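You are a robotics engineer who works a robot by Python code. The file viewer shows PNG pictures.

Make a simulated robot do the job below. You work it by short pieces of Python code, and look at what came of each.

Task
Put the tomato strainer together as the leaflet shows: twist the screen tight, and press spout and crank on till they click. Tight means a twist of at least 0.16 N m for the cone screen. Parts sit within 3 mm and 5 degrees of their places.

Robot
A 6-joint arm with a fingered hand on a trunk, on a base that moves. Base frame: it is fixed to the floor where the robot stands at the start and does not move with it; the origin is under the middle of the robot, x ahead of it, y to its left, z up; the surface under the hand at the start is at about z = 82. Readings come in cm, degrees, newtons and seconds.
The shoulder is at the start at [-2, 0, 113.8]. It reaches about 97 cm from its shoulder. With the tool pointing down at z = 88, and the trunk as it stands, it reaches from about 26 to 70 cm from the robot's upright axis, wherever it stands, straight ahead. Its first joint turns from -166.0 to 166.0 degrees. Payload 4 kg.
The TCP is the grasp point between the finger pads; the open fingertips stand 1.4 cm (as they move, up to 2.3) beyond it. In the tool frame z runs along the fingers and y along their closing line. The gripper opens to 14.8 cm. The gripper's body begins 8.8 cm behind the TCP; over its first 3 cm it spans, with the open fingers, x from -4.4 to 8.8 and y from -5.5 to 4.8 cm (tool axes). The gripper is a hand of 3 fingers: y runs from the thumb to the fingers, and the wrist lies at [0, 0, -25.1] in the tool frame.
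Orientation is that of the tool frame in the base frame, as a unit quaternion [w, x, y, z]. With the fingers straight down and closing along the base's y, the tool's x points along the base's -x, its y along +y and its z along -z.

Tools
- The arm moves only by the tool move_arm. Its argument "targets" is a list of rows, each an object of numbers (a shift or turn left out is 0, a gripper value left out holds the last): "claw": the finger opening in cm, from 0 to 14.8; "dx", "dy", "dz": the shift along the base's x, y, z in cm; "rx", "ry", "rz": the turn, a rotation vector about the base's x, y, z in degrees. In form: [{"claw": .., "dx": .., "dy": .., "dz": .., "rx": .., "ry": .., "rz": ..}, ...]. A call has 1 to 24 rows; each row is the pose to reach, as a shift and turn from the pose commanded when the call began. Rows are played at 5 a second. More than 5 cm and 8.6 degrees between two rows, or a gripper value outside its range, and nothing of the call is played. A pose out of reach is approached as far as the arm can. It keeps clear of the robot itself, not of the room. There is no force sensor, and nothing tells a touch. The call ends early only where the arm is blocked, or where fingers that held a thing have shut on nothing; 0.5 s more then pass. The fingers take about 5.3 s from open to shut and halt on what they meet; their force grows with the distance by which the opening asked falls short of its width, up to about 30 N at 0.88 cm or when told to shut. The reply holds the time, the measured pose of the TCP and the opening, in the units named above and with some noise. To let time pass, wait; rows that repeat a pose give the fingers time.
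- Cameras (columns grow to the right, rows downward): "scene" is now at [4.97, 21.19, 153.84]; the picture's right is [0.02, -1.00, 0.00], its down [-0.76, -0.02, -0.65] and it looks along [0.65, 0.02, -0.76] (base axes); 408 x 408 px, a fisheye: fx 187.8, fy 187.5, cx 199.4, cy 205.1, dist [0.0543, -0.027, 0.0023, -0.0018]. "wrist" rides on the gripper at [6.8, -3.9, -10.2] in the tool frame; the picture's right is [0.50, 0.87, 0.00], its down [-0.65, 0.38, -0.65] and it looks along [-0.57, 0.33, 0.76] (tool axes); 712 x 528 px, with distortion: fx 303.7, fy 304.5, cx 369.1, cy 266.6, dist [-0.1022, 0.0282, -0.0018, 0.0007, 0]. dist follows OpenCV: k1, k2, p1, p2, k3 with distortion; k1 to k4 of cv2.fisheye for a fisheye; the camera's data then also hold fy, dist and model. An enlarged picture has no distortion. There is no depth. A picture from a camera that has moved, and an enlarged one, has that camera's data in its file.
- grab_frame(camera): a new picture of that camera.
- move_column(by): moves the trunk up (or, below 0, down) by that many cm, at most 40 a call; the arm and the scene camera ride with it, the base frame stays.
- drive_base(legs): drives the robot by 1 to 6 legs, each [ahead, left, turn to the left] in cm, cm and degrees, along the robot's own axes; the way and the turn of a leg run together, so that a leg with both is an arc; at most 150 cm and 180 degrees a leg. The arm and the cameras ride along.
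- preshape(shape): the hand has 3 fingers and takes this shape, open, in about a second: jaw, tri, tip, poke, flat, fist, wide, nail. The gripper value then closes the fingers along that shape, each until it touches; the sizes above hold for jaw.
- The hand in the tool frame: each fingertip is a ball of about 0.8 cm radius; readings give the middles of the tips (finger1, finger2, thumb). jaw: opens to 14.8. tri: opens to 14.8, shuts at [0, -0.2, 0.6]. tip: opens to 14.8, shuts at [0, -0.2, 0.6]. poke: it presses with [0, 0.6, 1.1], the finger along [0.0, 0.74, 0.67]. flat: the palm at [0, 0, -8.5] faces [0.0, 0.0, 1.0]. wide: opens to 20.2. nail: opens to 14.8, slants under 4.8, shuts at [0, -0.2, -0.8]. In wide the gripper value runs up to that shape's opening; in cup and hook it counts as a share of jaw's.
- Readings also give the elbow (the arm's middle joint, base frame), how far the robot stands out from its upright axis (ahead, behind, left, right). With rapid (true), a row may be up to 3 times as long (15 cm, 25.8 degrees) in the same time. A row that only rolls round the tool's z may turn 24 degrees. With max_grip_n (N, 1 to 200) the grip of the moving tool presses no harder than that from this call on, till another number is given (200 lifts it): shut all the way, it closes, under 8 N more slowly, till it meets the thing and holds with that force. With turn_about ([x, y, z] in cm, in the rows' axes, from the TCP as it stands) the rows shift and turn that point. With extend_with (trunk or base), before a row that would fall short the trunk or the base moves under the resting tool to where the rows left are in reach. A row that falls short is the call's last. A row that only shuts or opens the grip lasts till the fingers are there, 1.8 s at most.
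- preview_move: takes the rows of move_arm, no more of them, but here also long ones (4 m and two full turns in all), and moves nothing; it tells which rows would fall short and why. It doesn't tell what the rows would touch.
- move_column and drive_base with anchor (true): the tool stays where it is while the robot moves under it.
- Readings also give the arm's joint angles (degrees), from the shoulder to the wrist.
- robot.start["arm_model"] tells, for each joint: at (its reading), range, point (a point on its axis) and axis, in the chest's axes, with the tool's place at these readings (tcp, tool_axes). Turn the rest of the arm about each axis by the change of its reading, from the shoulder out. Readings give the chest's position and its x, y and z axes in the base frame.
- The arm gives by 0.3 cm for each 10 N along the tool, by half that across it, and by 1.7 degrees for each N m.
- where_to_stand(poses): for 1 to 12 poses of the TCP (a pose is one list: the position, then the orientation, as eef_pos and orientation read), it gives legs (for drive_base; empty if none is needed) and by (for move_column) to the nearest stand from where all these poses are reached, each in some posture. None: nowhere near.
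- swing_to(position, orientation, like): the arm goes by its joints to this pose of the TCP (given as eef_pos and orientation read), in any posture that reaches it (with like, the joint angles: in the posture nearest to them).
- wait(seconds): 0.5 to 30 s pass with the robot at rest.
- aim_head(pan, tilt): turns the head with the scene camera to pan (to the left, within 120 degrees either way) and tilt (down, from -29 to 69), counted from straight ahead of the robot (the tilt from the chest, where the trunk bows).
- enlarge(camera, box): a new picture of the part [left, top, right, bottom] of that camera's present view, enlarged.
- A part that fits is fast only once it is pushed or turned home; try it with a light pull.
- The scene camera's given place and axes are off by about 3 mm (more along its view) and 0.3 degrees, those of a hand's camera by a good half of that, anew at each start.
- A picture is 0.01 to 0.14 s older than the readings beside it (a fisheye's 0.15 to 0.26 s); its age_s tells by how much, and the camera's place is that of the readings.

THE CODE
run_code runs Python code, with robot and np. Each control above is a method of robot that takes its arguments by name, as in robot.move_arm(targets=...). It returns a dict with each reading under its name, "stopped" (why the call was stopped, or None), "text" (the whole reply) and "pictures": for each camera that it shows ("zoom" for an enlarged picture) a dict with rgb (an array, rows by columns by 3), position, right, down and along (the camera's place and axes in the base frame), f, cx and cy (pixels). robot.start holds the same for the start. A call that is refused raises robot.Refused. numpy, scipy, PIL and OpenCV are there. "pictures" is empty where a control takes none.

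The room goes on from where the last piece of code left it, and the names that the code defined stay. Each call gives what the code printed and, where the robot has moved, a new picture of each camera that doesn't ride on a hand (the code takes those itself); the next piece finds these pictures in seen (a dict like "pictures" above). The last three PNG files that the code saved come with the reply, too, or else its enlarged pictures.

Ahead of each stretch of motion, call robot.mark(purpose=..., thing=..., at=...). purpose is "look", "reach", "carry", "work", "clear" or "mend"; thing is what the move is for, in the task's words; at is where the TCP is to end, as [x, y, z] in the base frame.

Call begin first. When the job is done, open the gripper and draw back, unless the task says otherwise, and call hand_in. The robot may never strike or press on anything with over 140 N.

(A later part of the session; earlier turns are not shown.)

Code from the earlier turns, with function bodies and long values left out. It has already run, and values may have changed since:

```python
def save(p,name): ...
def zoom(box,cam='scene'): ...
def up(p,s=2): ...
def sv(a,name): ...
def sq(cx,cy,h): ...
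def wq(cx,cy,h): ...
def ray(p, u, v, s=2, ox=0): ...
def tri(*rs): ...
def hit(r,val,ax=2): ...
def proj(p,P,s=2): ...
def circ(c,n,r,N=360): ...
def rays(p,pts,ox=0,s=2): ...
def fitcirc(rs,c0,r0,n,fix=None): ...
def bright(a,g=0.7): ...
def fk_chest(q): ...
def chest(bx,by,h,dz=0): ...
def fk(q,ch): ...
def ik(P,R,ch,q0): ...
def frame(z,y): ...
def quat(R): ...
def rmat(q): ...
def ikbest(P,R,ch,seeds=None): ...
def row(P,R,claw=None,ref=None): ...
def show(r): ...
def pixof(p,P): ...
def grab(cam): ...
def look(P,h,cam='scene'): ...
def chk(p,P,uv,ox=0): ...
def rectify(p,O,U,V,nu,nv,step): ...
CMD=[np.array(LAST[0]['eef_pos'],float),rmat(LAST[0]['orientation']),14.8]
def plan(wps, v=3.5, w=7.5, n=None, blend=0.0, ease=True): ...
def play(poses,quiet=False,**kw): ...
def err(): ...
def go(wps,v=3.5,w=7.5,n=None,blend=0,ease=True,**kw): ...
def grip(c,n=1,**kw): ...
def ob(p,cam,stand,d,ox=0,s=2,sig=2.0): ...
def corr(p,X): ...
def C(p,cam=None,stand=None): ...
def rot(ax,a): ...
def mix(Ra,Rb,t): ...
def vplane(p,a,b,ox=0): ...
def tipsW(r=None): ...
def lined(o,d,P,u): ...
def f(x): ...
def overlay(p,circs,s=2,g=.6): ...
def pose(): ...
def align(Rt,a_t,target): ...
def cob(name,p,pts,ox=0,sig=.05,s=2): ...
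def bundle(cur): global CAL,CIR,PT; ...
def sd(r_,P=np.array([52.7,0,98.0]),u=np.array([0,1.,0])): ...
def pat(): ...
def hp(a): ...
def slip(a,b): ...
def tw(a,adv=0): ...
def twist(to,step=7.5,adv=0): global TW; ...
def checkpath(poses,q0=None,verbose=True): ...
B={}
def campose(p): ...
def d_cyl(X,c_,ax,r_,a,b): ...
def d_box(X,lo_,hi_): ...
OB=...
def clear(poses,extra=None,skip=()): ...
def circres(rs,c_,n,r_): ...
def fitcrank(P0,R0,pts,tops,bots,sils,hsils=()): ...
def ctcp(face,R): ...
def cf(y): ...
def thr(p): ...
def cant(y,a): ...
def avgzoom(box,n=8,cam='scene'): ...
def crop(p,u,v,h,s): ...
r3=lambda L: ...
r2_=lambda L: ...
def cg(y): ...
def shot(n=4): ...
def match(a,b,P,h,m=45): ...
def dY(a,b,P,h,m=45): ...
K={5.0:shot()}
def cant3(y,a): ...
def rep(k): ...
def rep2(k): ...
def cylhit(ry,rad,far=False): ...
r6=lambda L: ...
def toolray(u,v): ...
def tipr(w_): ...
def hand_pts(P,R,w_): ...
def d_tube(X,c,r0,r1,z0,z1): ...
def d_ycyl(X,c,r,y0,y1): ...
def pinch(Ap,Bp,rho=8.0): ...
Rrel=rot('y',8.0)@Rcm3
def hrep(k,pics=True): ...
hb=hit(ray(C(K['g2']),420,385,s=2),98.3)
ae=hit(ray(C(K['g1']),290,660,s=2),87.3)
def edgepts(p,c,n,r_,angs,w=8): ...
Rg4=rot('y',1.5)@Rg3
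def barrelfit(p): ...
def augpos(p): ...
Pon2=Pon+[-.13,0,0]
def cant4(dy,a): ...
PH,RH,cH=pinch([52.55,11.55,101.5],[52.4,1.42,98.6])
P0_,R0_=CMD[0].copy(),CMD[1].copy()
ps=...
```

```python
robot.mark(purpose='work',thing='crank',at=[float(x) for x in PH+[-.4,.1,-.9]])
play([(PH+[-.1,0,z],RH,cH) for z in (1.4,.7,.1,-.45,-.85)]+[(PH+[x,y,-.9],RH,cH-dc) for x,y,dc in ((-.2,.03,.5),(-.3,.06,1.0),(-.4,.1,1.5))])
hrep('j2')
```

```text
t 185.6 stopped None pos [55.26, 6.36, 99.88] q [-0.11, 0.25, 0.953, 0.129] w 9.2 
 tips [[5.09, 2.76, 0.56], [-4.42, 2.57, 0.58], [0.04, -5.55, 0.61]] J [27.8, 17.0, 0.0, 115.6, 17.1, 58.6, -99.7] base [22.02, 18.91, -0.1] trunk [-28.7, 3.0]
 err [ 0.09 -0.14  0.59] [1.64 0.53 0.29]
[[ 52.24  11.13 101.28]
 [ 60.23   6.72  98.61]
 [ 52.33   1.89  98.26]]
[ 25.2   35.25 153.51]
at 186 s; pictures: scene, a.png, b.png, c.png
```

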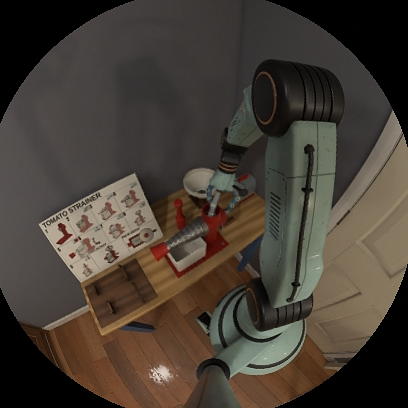

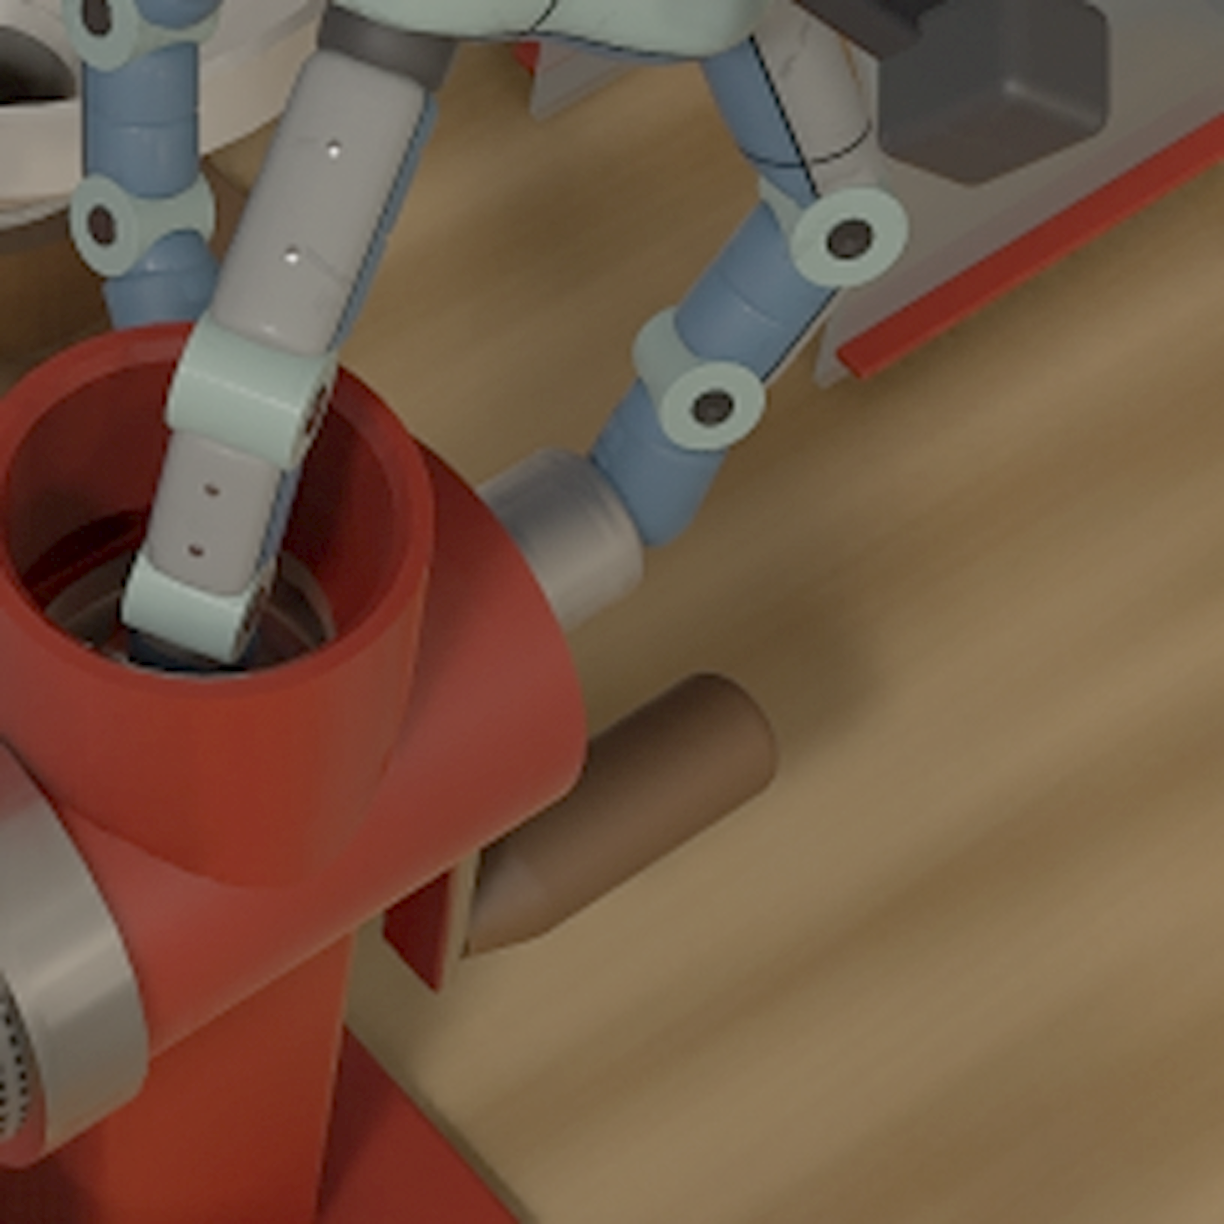

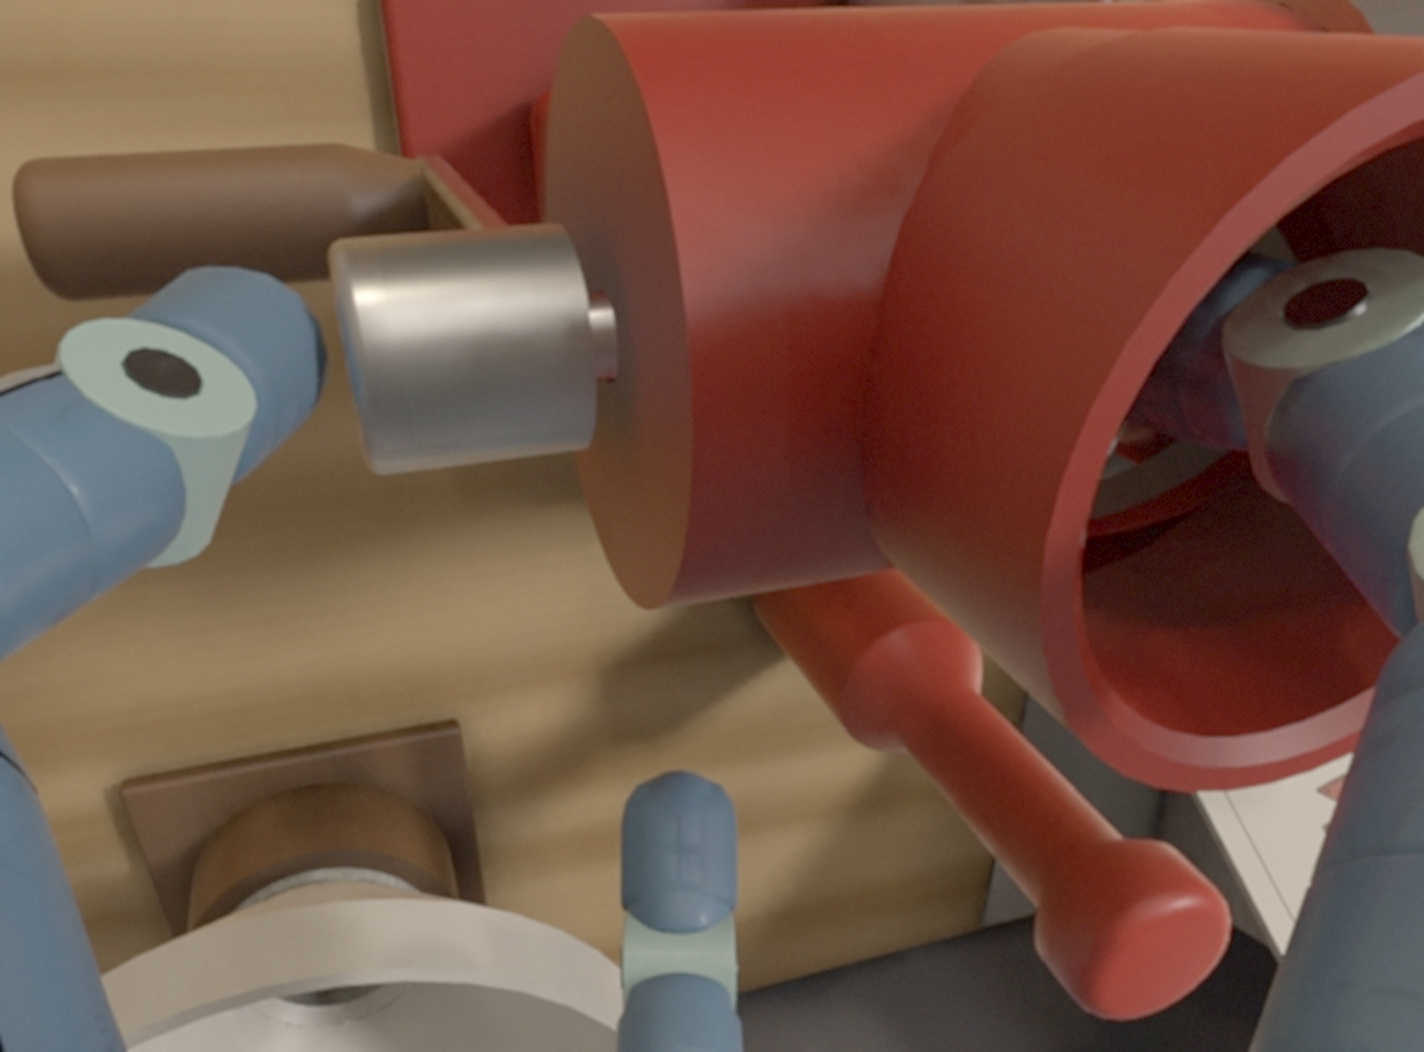

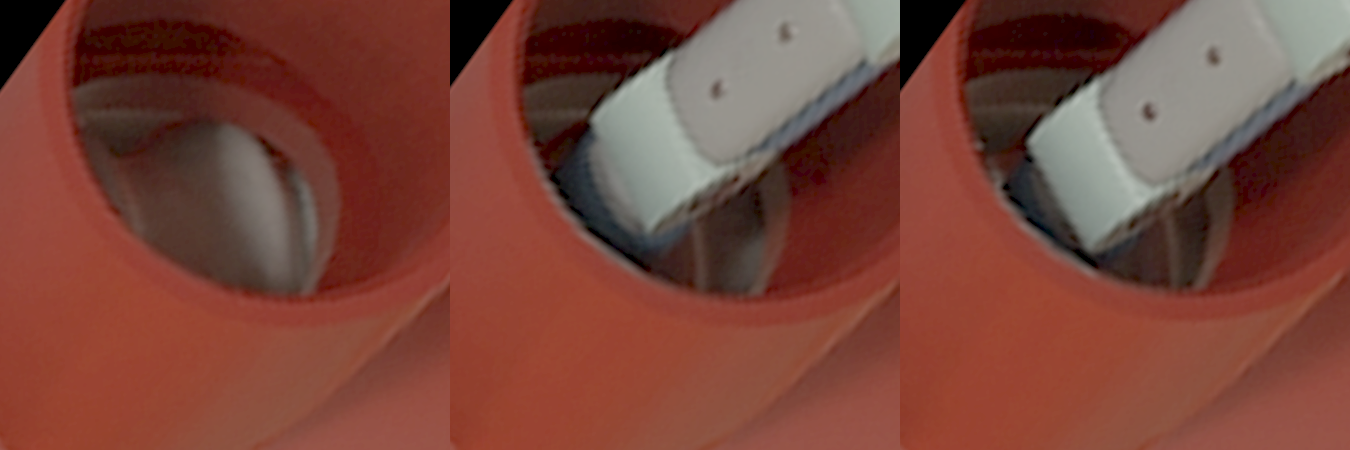

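```python
play([(PH+[x,y,-.9],RH,cH-dc) for x,y,dc in ((-.45,.2,2.05),(-.5,.33,2.6),(-.55,.46,3.15),(-.6,.58,3.7))])
hrep('j3')
```

```text
t 186.9 stopped None pos [54.89, 6.6, 99.99] q [-0.112, 0.245, 0.954, 0.134] w 6.77 
 tips [[4.32, 2.69, 0.4], [-1.0, 0.73, -0.32], [0.01, -4.35, 0.62]] J [27.8, 16.6, 0.0, 116.0, 17.4, 59.0, -100.6] base [22.0, 18.89, -0.1] trunk [-28.7, 3.0]
 err [-0.08 -0.38  0.7 ] [2.29 0.52 0.83]
[[ 52.47  10.88 101.36]
 [ 56.16   6.68 100.16]
 [ 52.63   3.12  98.54]]
[ 25.06  35.04 153.53]
at 187 s; pictures: scene, a.png, b.png, c.png
```

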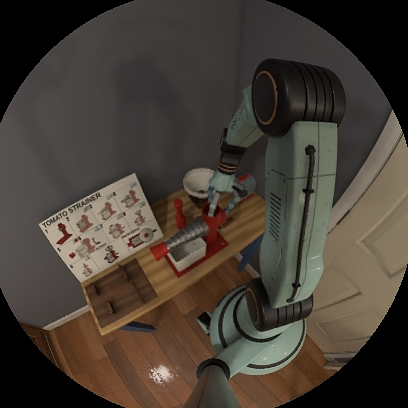

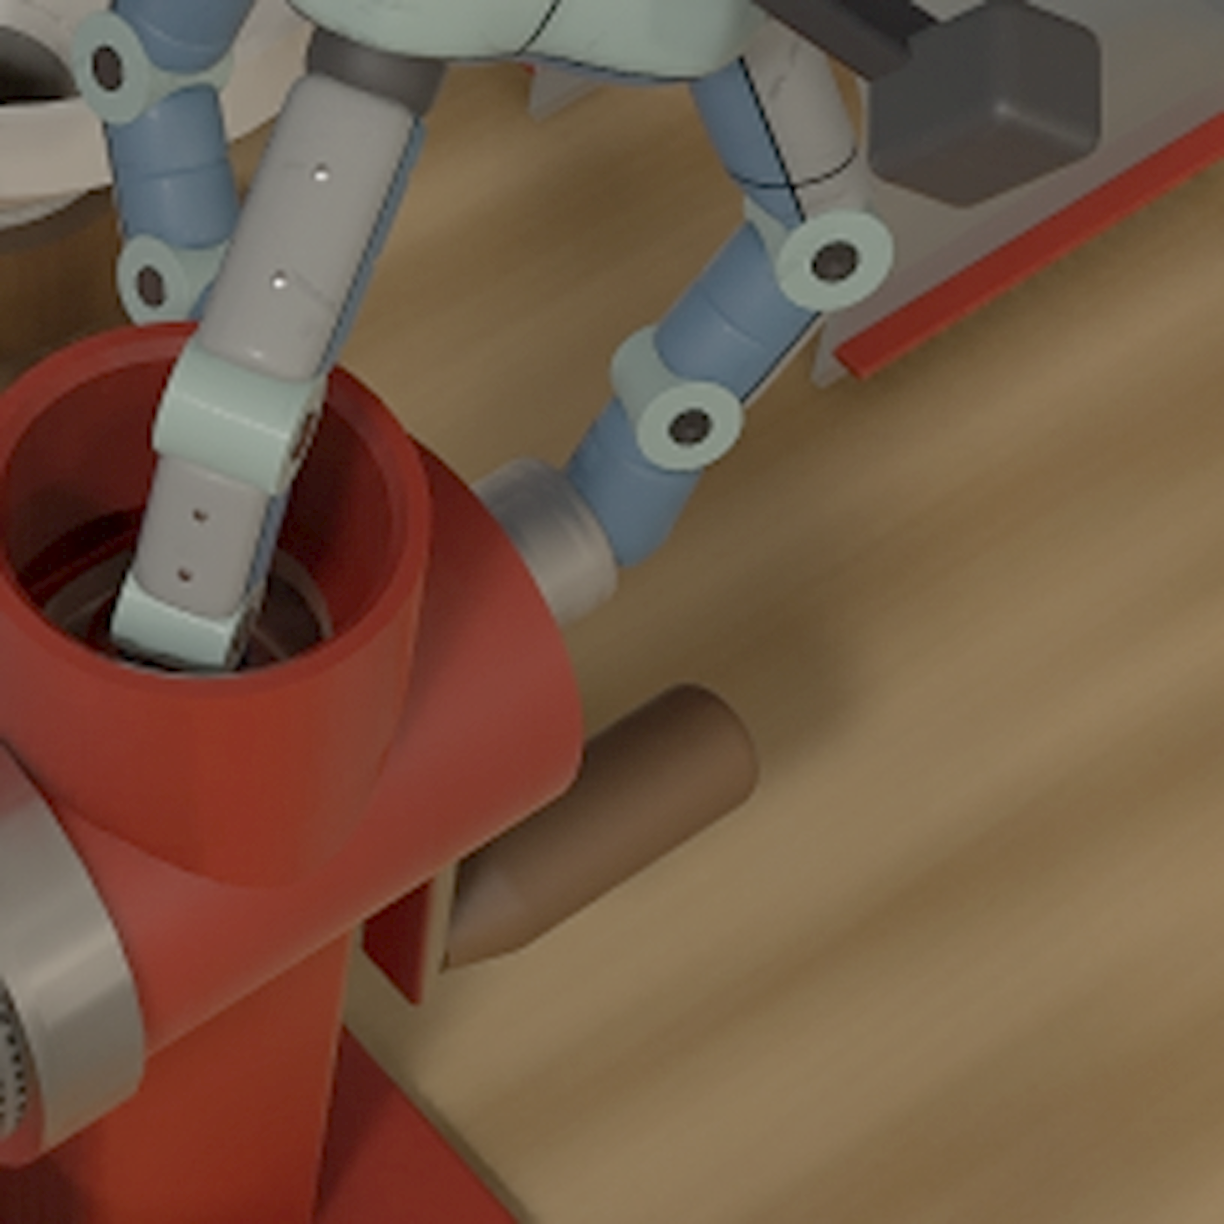

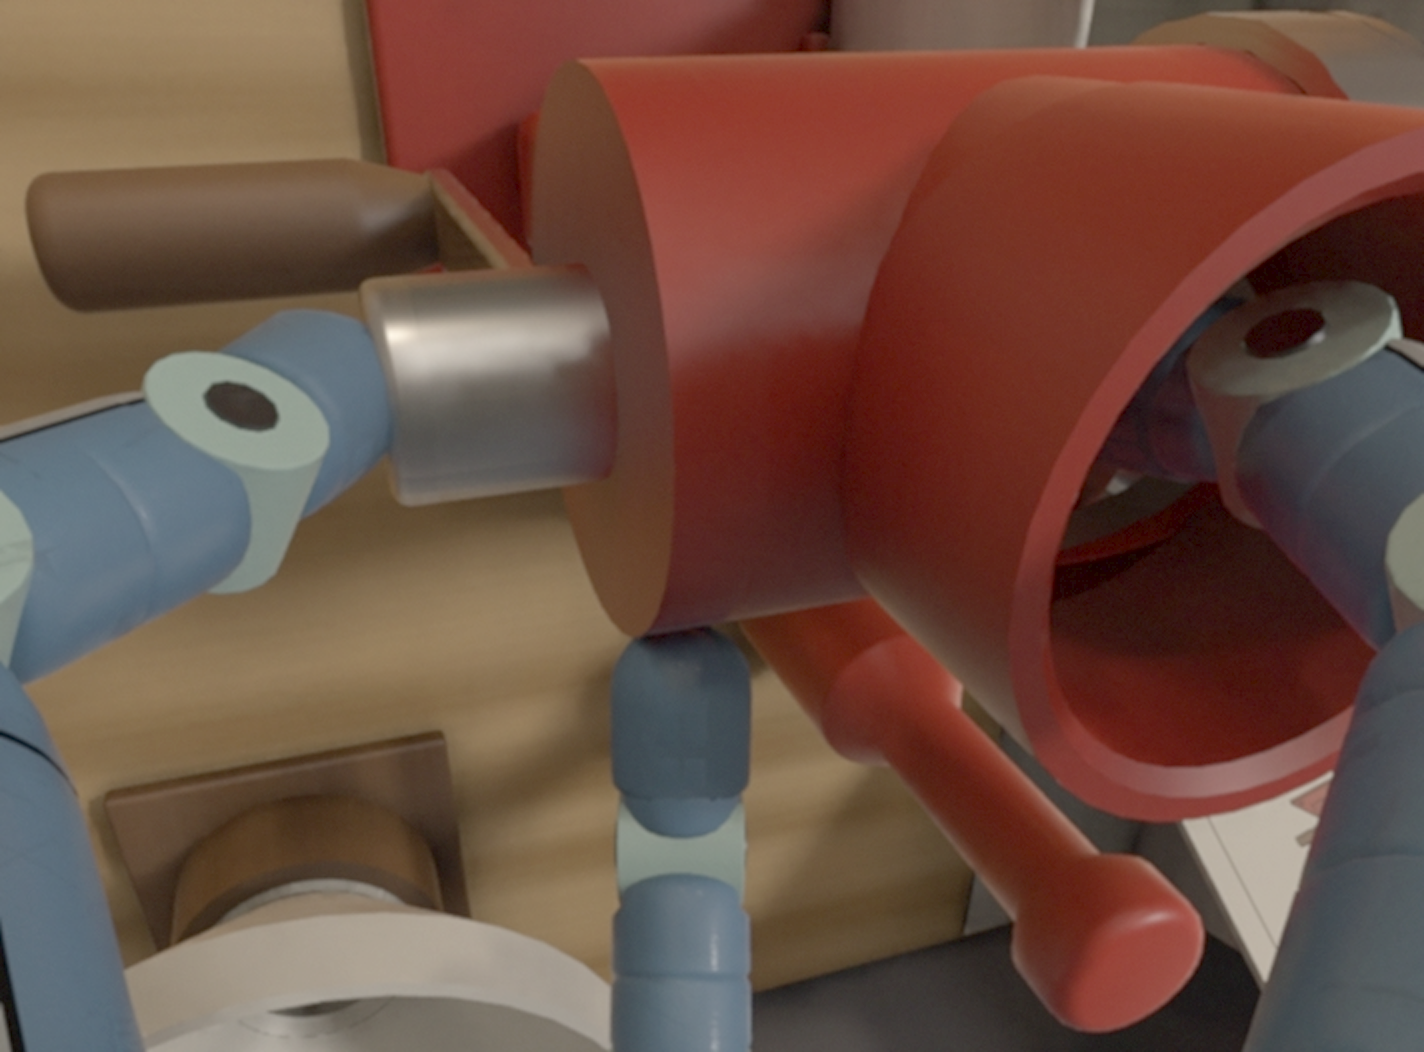

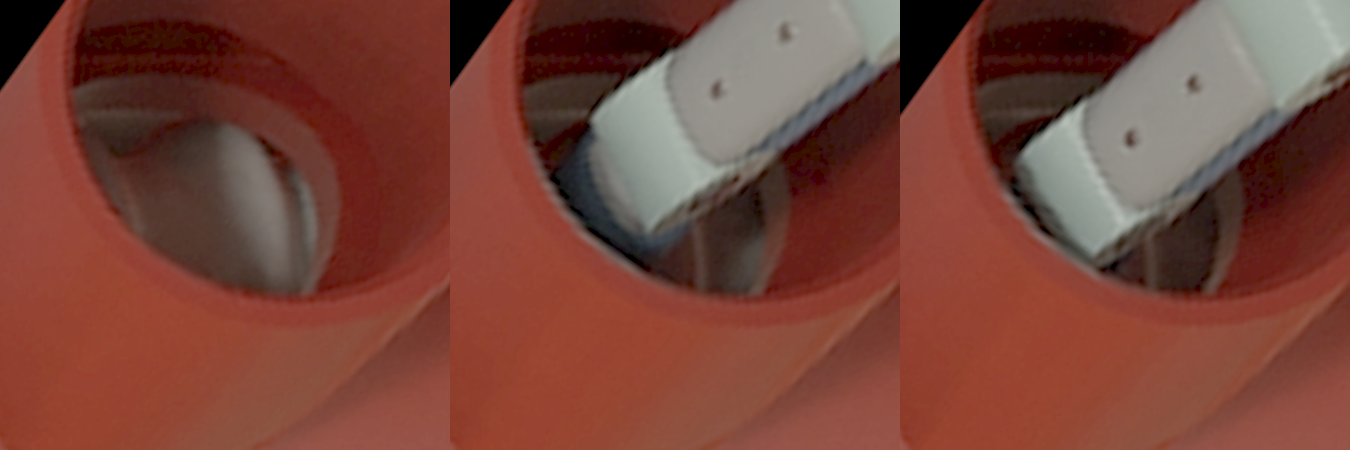

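```python
OB['hub']=lambda X:d_ycyl(X,(52.63,98.0),1.31,3.45,6.0)
Pg2=np.array([52.53,3.85,98.18]);Rg2=rot('y',2.0)@Rrel
ps=plan([(PH+[-.45,-.2,0.2],RH,7.9),(PH+[-.45,-.35,1.6],RH,7.9),(PH+[-.45,-.4,4.4],RH,7.9),(PH+[-.5,-2.2,5.5],mix(Rg2,RH,.9),7.7),([54.0,2.0,103.2],mix(Rg2,RH,.6),6.8),(Pg2+[0.1,-2.2,0.7],mix(Rg2,RH,.17),5.4),(Pg2+[0,-.9,0],Rg2,4.6),(Pg2,Rg2,4.2)],v=2.0,w=6.5,blend=.8)
clear(ps[2:])
robot.mark(purpose='reach',thing='crank',at=[float(x) for x in Pg2])
play(ps)
B['m1']=zoom([219,110,519,332],'wrist');K['m1']=shot(8)
grip(0.0,max_grip_n=12)
B['m2']=zoom([219,110,519,332],'wrist');K['m2']=shot(8)
for k in ('m1','m2'): print(k,K[k]['position'],augpos(K[k]),'hub',dY(K['g2'],K[k],hb,6,30),'arm end vs g1',dY(K['g1'],K[k],ae,12,30))
print('arm corner g1',hit(ray(C(K['g1']),292,679,s=2),87.3))
sv(np.hstack([thr(K['g5']),thr(K['m1']),thr(K['m2'])]),'a.png')
sv(np.hstack([bright(up(K['m1']),.6),bright(up(K['m2']),.6)]),'b.png');sv(np.hstack([bright(B['m1']['rgb'],.6),bright(B['m2']['rgb'],.6)]),'c.png')
```

```text
{'spout': (5.3, 0), 'barrel': (0.2, 13), 'throat': (0.7, 1), 'wallR': (1.4, 11), 'hub': (0.6, 13), 'carm': (1.2, 13)}
t 190.6 stopped None pos [52.71, 3.71, 98.09] q [-0.276, 0.375, 0.668, 0.58] w 3.89 
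 tips [[2.3, 1.3, 0.64], [-2.33, 1.54, 0.62], [-0.02, -2.83, 0.62]] J [50.8, 50.2, 0.0, 101.5, 44.6, 100.9, -112.4] base [22.01, 18.91, -0.1] trunk [-28.7, 3.0]
 err [ 0.18 -0.14 -0.09] [-0.   -0.04  0.1 ]
t 192.0 stopped None pos [52.7, 3.71, 98.05] q [-0.276, 0.375, 0.669, 0.579] w 2.07 
 tips [[1.52, 0.89, 0.44], [-1.62, 0.99, 0.56], [0.01, -1.78, 0.54]] J [50.8, 50.2, 0.0, 101.6, 44.5, 100.8, -112.5] base [22.01, 18.91, -0.1] trunk [-28.7, 3.0]
 err [ 0.17 -0.14 -0.13] [-0.14 -0.03  0.17]
m1 [ 25.24  35.24 153.5 ] 233 hub (0.217, -0.012, 0.99) arm end vs g1 (0.055, 0.338, 0.99)
m2 [ 25.23  35.26 153.5 ] 236 hub (0.197, 0.011, 1.0) arm end vs g1 (0.081, 0.36, 0.98)
arm corner g1 [51.52  5.73 87.3 ]
at 192 s; pictures: scene, a.png, b.png, c.png
```

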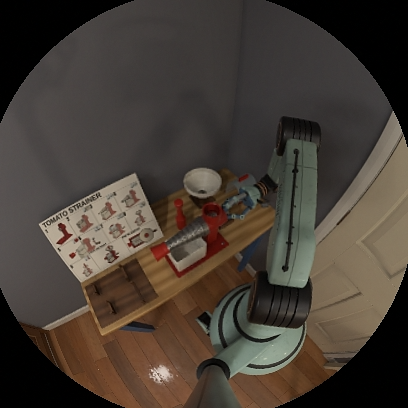

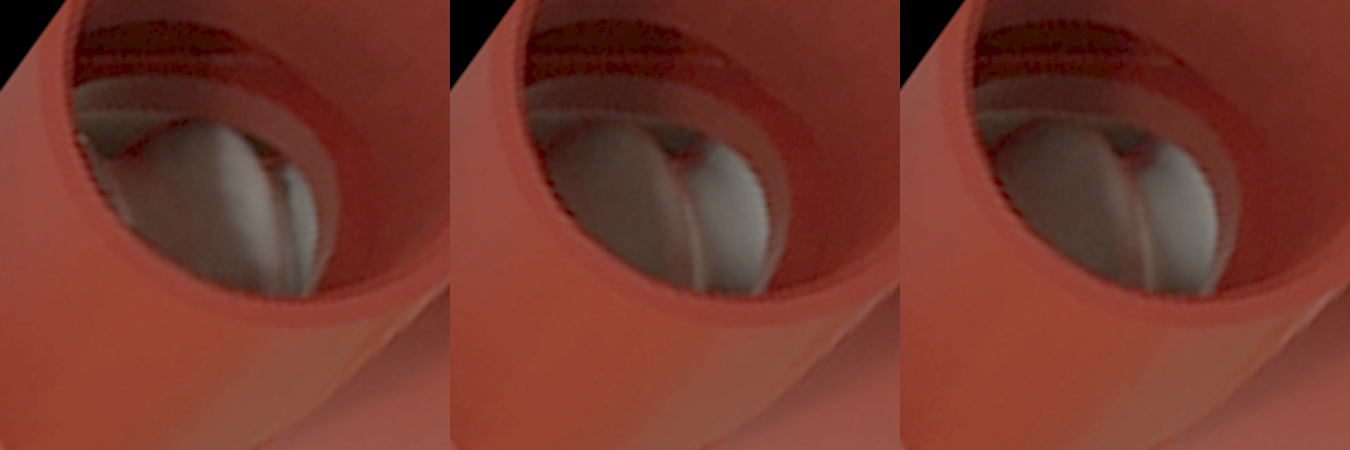

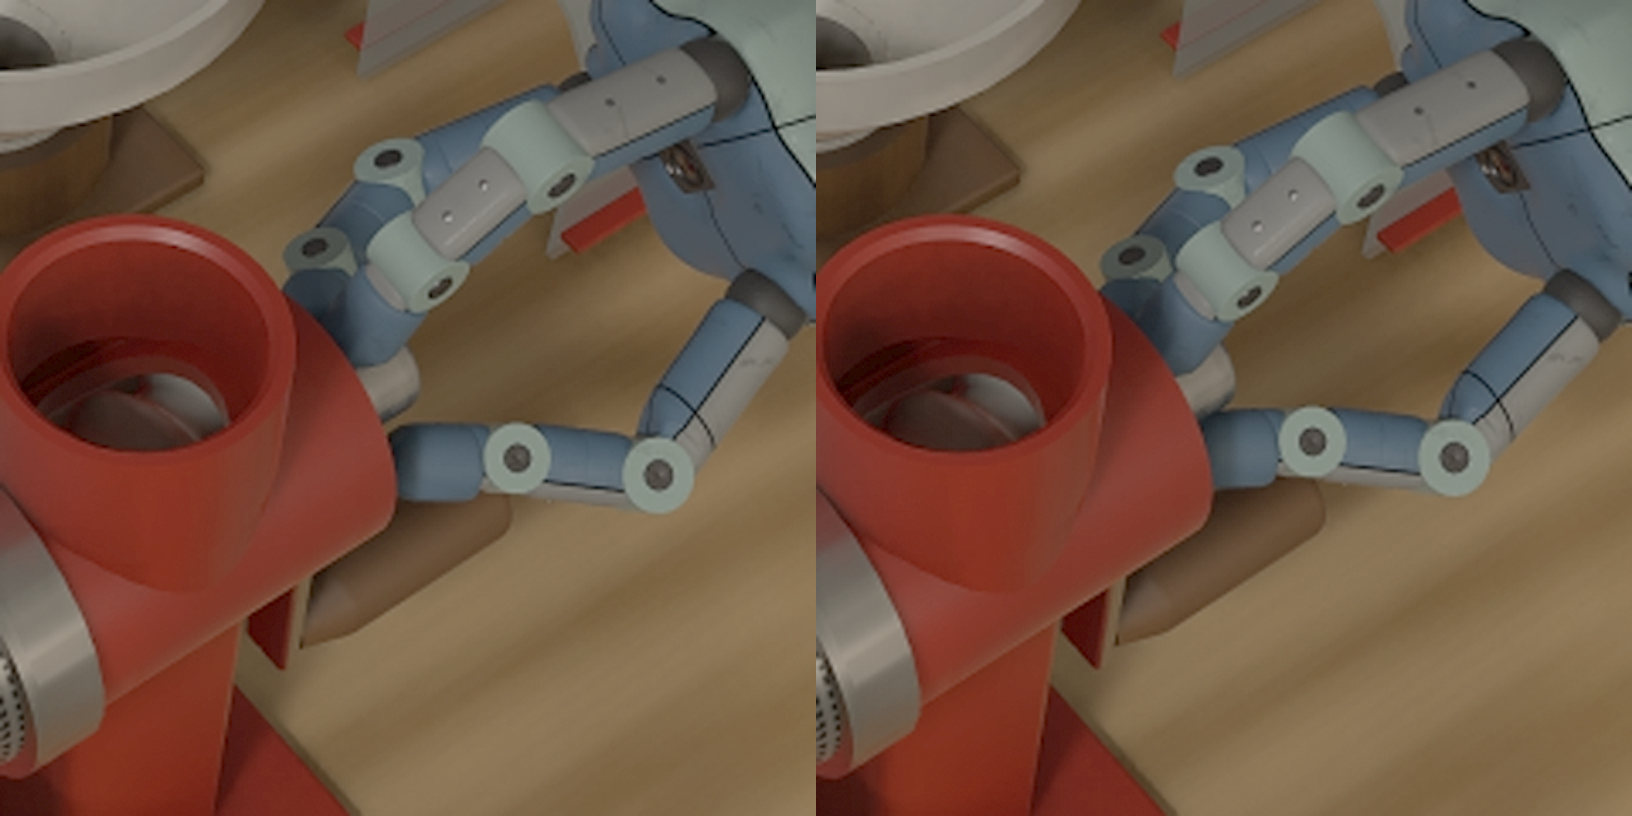

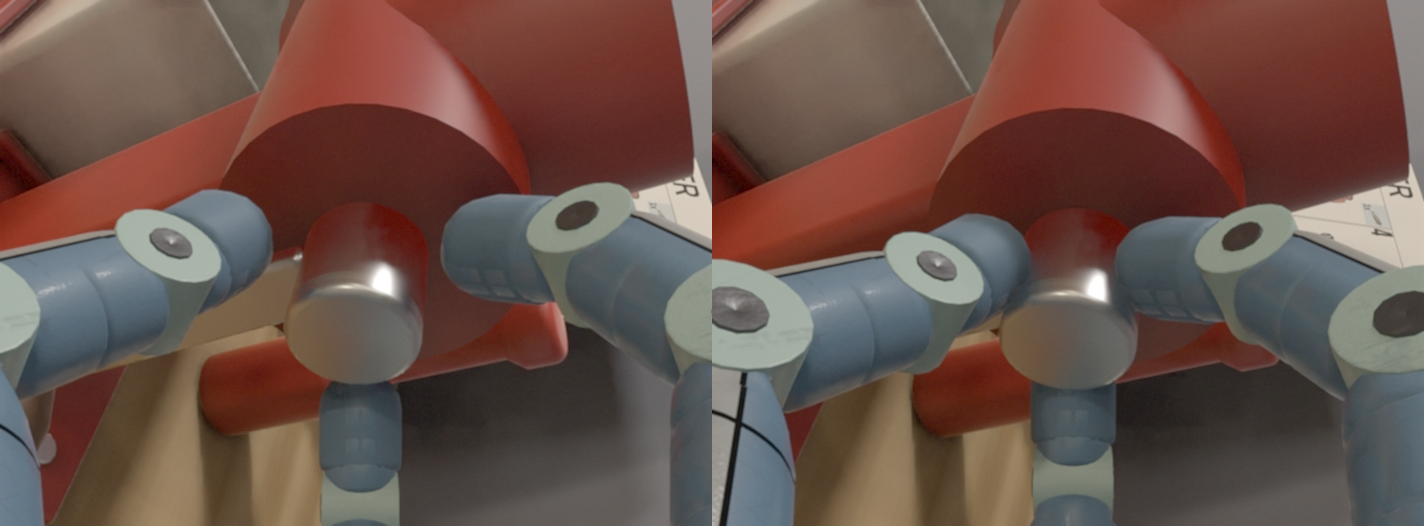

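```python
robot.mark(purpose='work',thing='crank',at=[float(x) for x in Pg2+[0,-.45,0]])
play([(Pg2+[0,y,0],Rg2,0.0) for y in (-.15,-.32,-.42,-.45)])
B['m3']=zoom([219,110,519,332],'wrist');K['m3']=shot(8)
for k in ('m2','m3'):
    c,res=barrelfit(B[k])
    print(k,K[k]['position'],augpos(K[k]),'hub',dY(K['g2'],K[k],hb,6,30),'arm end vs g1',dY(K['g1'],K[k],ae,12,30),'ref',match(K['g2'],K[k],[53.5,8.2,104.6],16,10)[0],c-np.array(C(B[k])['position']))
sv(np.hstack([thr(K['g5']),thr(K['m2']),thr(K['m3'])]),'a.png')
```

```text
t 193.0 stopped None pos [52.59, 3.51, 98.14] q [-0.275, 0.375, 0.668, 0.58] w 2.04 
 tips [[1.54, 0.88, 0.55], [-1.56, 0.84, 0.68], [0.01, -1.78, 0.54]] J [51.1, 50.5, 0.0, 100.7, 44.3, 101.3, -112.2] base [22.01, 18.91, -0.1] trunk [-28.7, 3.0]
 err [ 0.06  0.11 -0.04] [-0.04 -0.12  0.03]
m2 [ 25.23  35.26 153.5 ] 236 hub (0.197, 0.011, 1.0) arm end vs g1 (0.081, 0.36, 0.98) ref [ 0.4  -0.19] [ 7.82 11.32 -5.14]
m3 [ 25.23  35.26 153.5 ] 270 hub (-0.171, 0.023, 1.0) arm end vs g1 (-0.279, 0.484, 0.98) ref [ 0.27 -0.13] [ 7.81 11.79 -5.11]
at 193 s; pictures: scene, a.png
```

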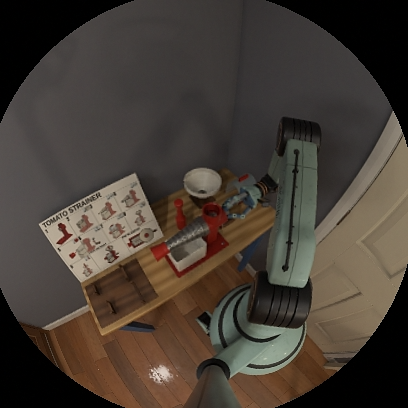

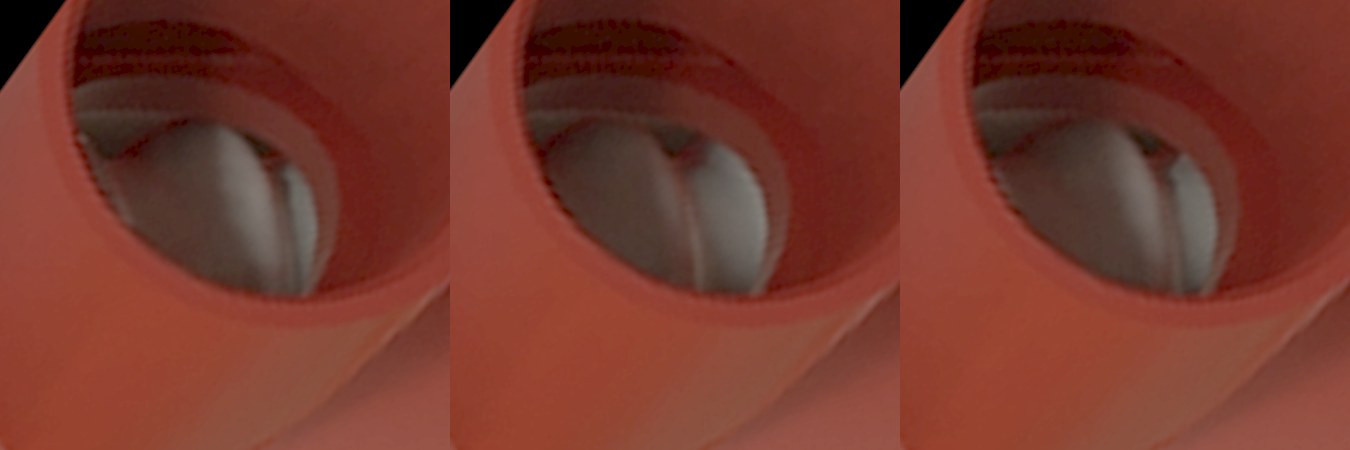

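```python
play([(Pg2+[0,-.54,0],Rg2,0.0)],quiet=True)
robot.mark(purpose='clear',thing='crank',at=[float(x) for x in Pg2+[0,-2.8,1]])
grip(4.4)
K['m4']=shot(8);k='m4'
print(k,K[k]['position'],augpos(K[k]),'hub',dY(K['g2'],K[k],hb,6,30),'arm end vs g1',dY(K['g1'],K[k],ae,12,30))
OB['hub']=lambda X:d_ycyl(X,(52.63,98.0),1.31,2.95,5.6)
def down(th): return frame([0,0,-1],[np.cos(np.radians(th)),np.sin(np.radians(th)),0])
RG=down(60);P0_,R0_=CMD[0].copy(),CMD[1].copy();PG=np.array([64.63,-18.25,94.3])
psG=plan([(P0_+[0.1,-2.4,0.8],mix(R0_,RG,.17),4.8),([55.0,-3.5,101.5],mix(R0_,RG,.55),4.6),([61.5,-13.5,103.0],mix(R0_,RG,.92),4.0),(PG+[0,0,7.0],RG,4.0),(PG+[0,0,4.5],RG,4.0)],v=3.0,w=7,blend=1.3)
clear(psG);checkpath(psG,verbose=3)
print(robot.preview_move(targets=[row(*p) for p in psG+[(PG,RG,4.0)]])['text'][:300])
sv(np.hstack([thr(K['g5']),thr(K['m3']),thr(K['m4'])]),'a.png')
sv(np.hstack([bright(up(K['rel2']),.6),bright(up(K['m4']),.6)]),'b.png')
```

```text
t 194.5 stopped None pos [52.58, 3.33, 98.08] q [-0.275, 0.376, 0.668, 0.58] w 4.58 
 tips [[2.56, 1.44, 0.55], [-2.62, 1.54, 0.63], [-0.04, -3.05, 0.55]] J [51.2, 50.5, 0.0, 100.7, 44.3, 101.3, -112.2] base [22.01, 18.91, -0.1] trunk [-28.7, 3.0]
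 err [ 0.05  0.02 -0.1 ] [-0.08 -0.05 -0.05]
m4 [ 25.23  35.25 153.5 ] 279 hub (-0.293, -0.003, 0.97) arm end vs g1 (-0.418, 0.356, 0.99)
{'barrel': (1.2, 0), 'throat': (2.9, 0), 'guard': (2.7, 14), 'wallR': (1.2, 1), 'hub': (0.7, 0), 'carm': (2.1, 0)}
0 [52.55  2.73 98.37] q [  51.   49.  101.   43.  100. -112.] e 0.0 wrist [ 51.2 -21.6 104.1] cam [ 44.4  -6.5 104.2]
3 [53.37 -0.47 99.77] q [  50.   39.   99.   35.   90. -111.] e 0.0 wrist [ 53.8 -21.5 113.4] cam [ 45.6  -8.1 108. ]
6 [ 55.16  -3.68 101.35] q [  47.   30.   99.   27.   80. -109.] e 0.0 wrist [ 56.4 -18.9 121.3] cam [ 47.5  -8.9 111.3]
9 [ 59.09  -9.8  102.44] q [  43.   28.   93.   17.   69. -106.] e 0.0 wrist [ 60.1 -17.3 126.4] cam [ 51.2 -12.3 113.2]
12 [ 63.44 -16.45 101.65] q [  41.   31.   85.    7.   60. -103.] e 0.0 wrist [ 63.6 -17.5 126.7] cam [ 55.1 -16.8 112.4]
14 [ 64.63 -18.25  98.8 ] q [  40.   35.   84.    5.   56. -103.] e 0.0 wrist [ 64.6 -18.3 123.9] cam [ 56.2 -18.2 109.5]
every row is in reach
fingertips at the last pose, as now bent (base frame): [[63.3, -15.7, 93.6], [67.7, -18.3, 93.6], [63.2, -20.9, 93.6]]
at 195 s; pictures: scene, a.png, b.png
```

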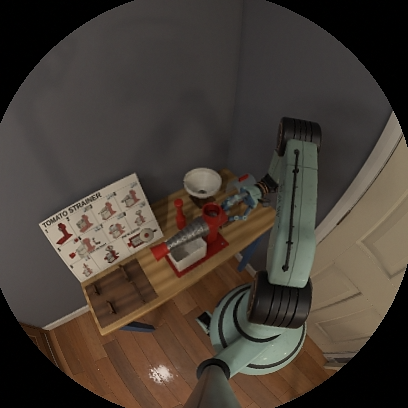

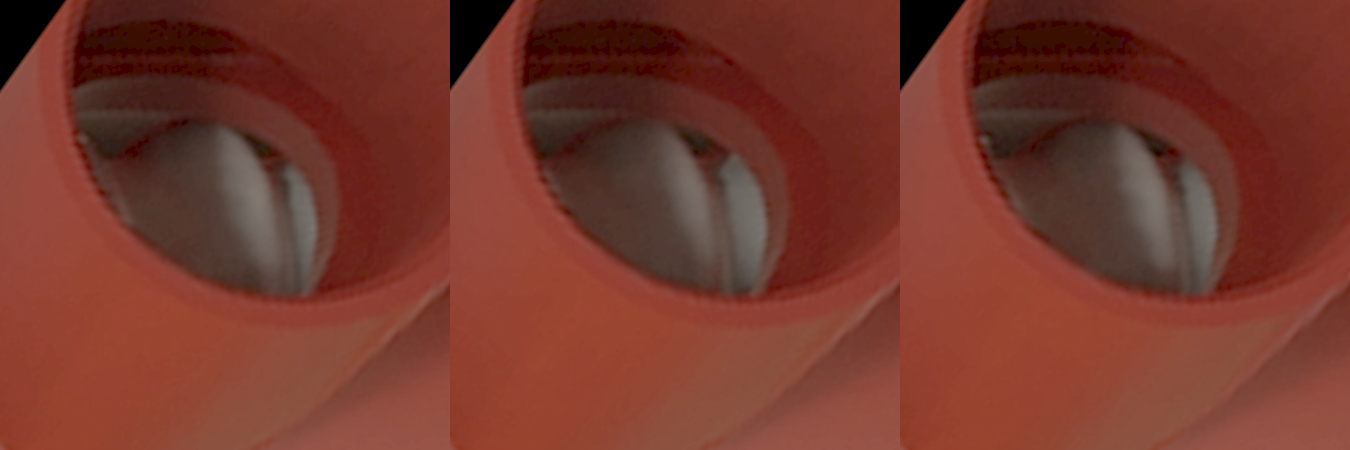

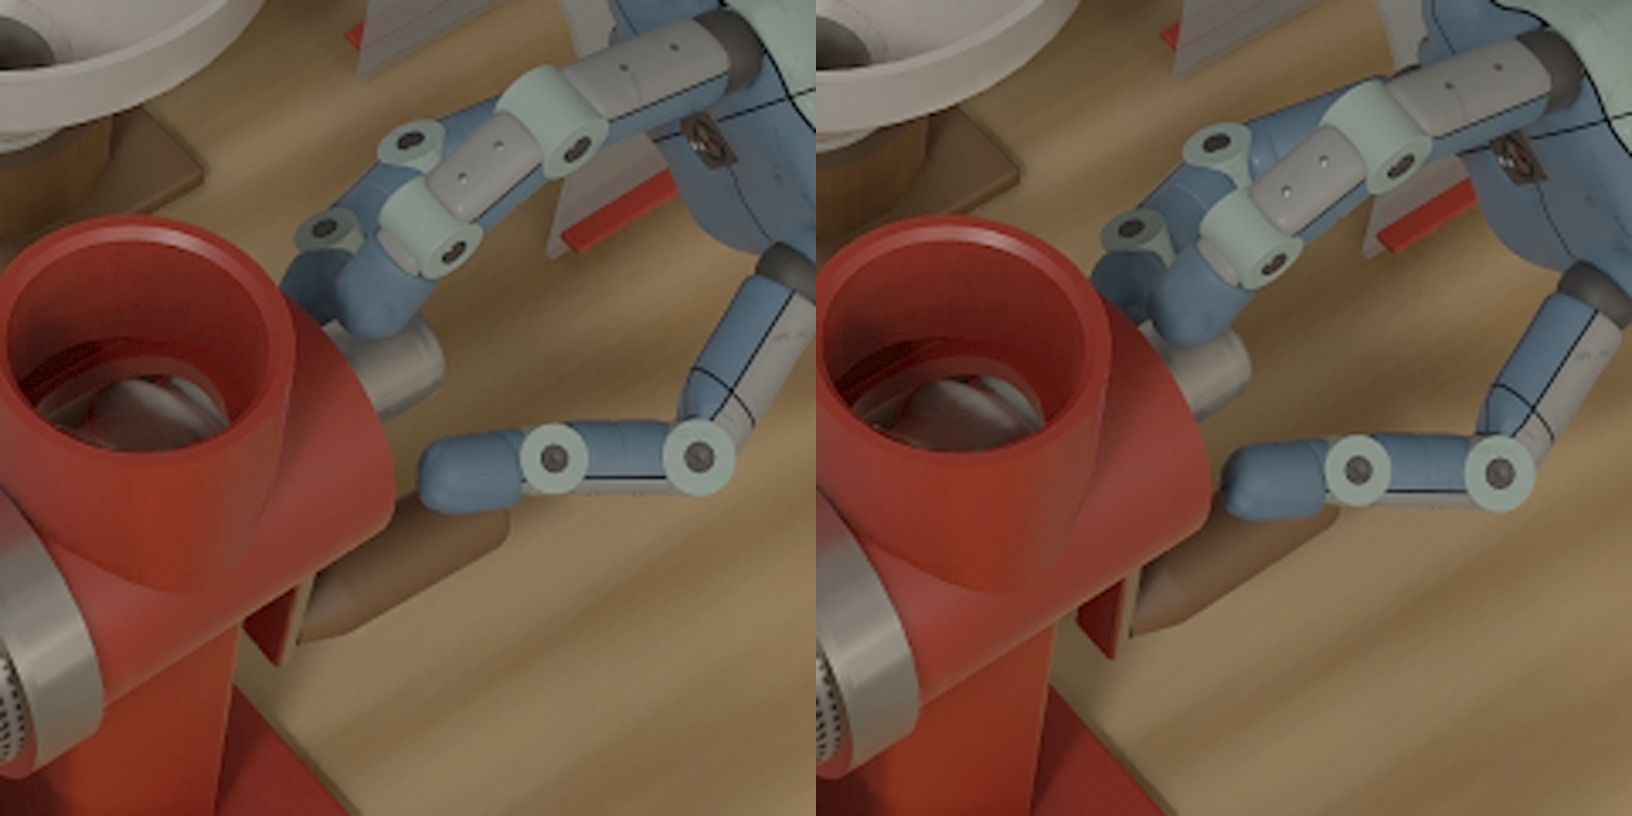

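```python
robot.mark(purpose='reach',thing='guard',at=[float(x) for x in PG])
play(psG)
B['n1']=grab('wrist');B['n1z']=zoom([169,40,569,337],'wrist');B['n1s']=look([65,-18.2,89],16);B['n1h']=zoom([400,100,712,331],'wrist')
sv(bright(up(B['n1']),.6),'a.png');sv(bright(up(B['n1z']),.6),'b.png');sv(bright(up(B['n1s'],3),.6),'c.png')
```

```text
t 197.9 stopped None pos [64.63, -18.33, 98.78] q [0.0, 0.258, 0.966, -0.001] w 3.81 
 tips [[2.34, 1.47, 0.67], [-2.41, 1.43, 0.49], [-0.05, -2.81, 0.64]] J [40.5, 35.2, 0.0, 83.3, 5.2, 56.3, -103.2] base [22.01, 18.91, -0.1] trunk [-28.7, 3.0]
 err [ 0.   -0.08 -0.02] [-0.11  0.03  0.09]
at 198 s; pictures: scene, a.png, b.png, c.png
```

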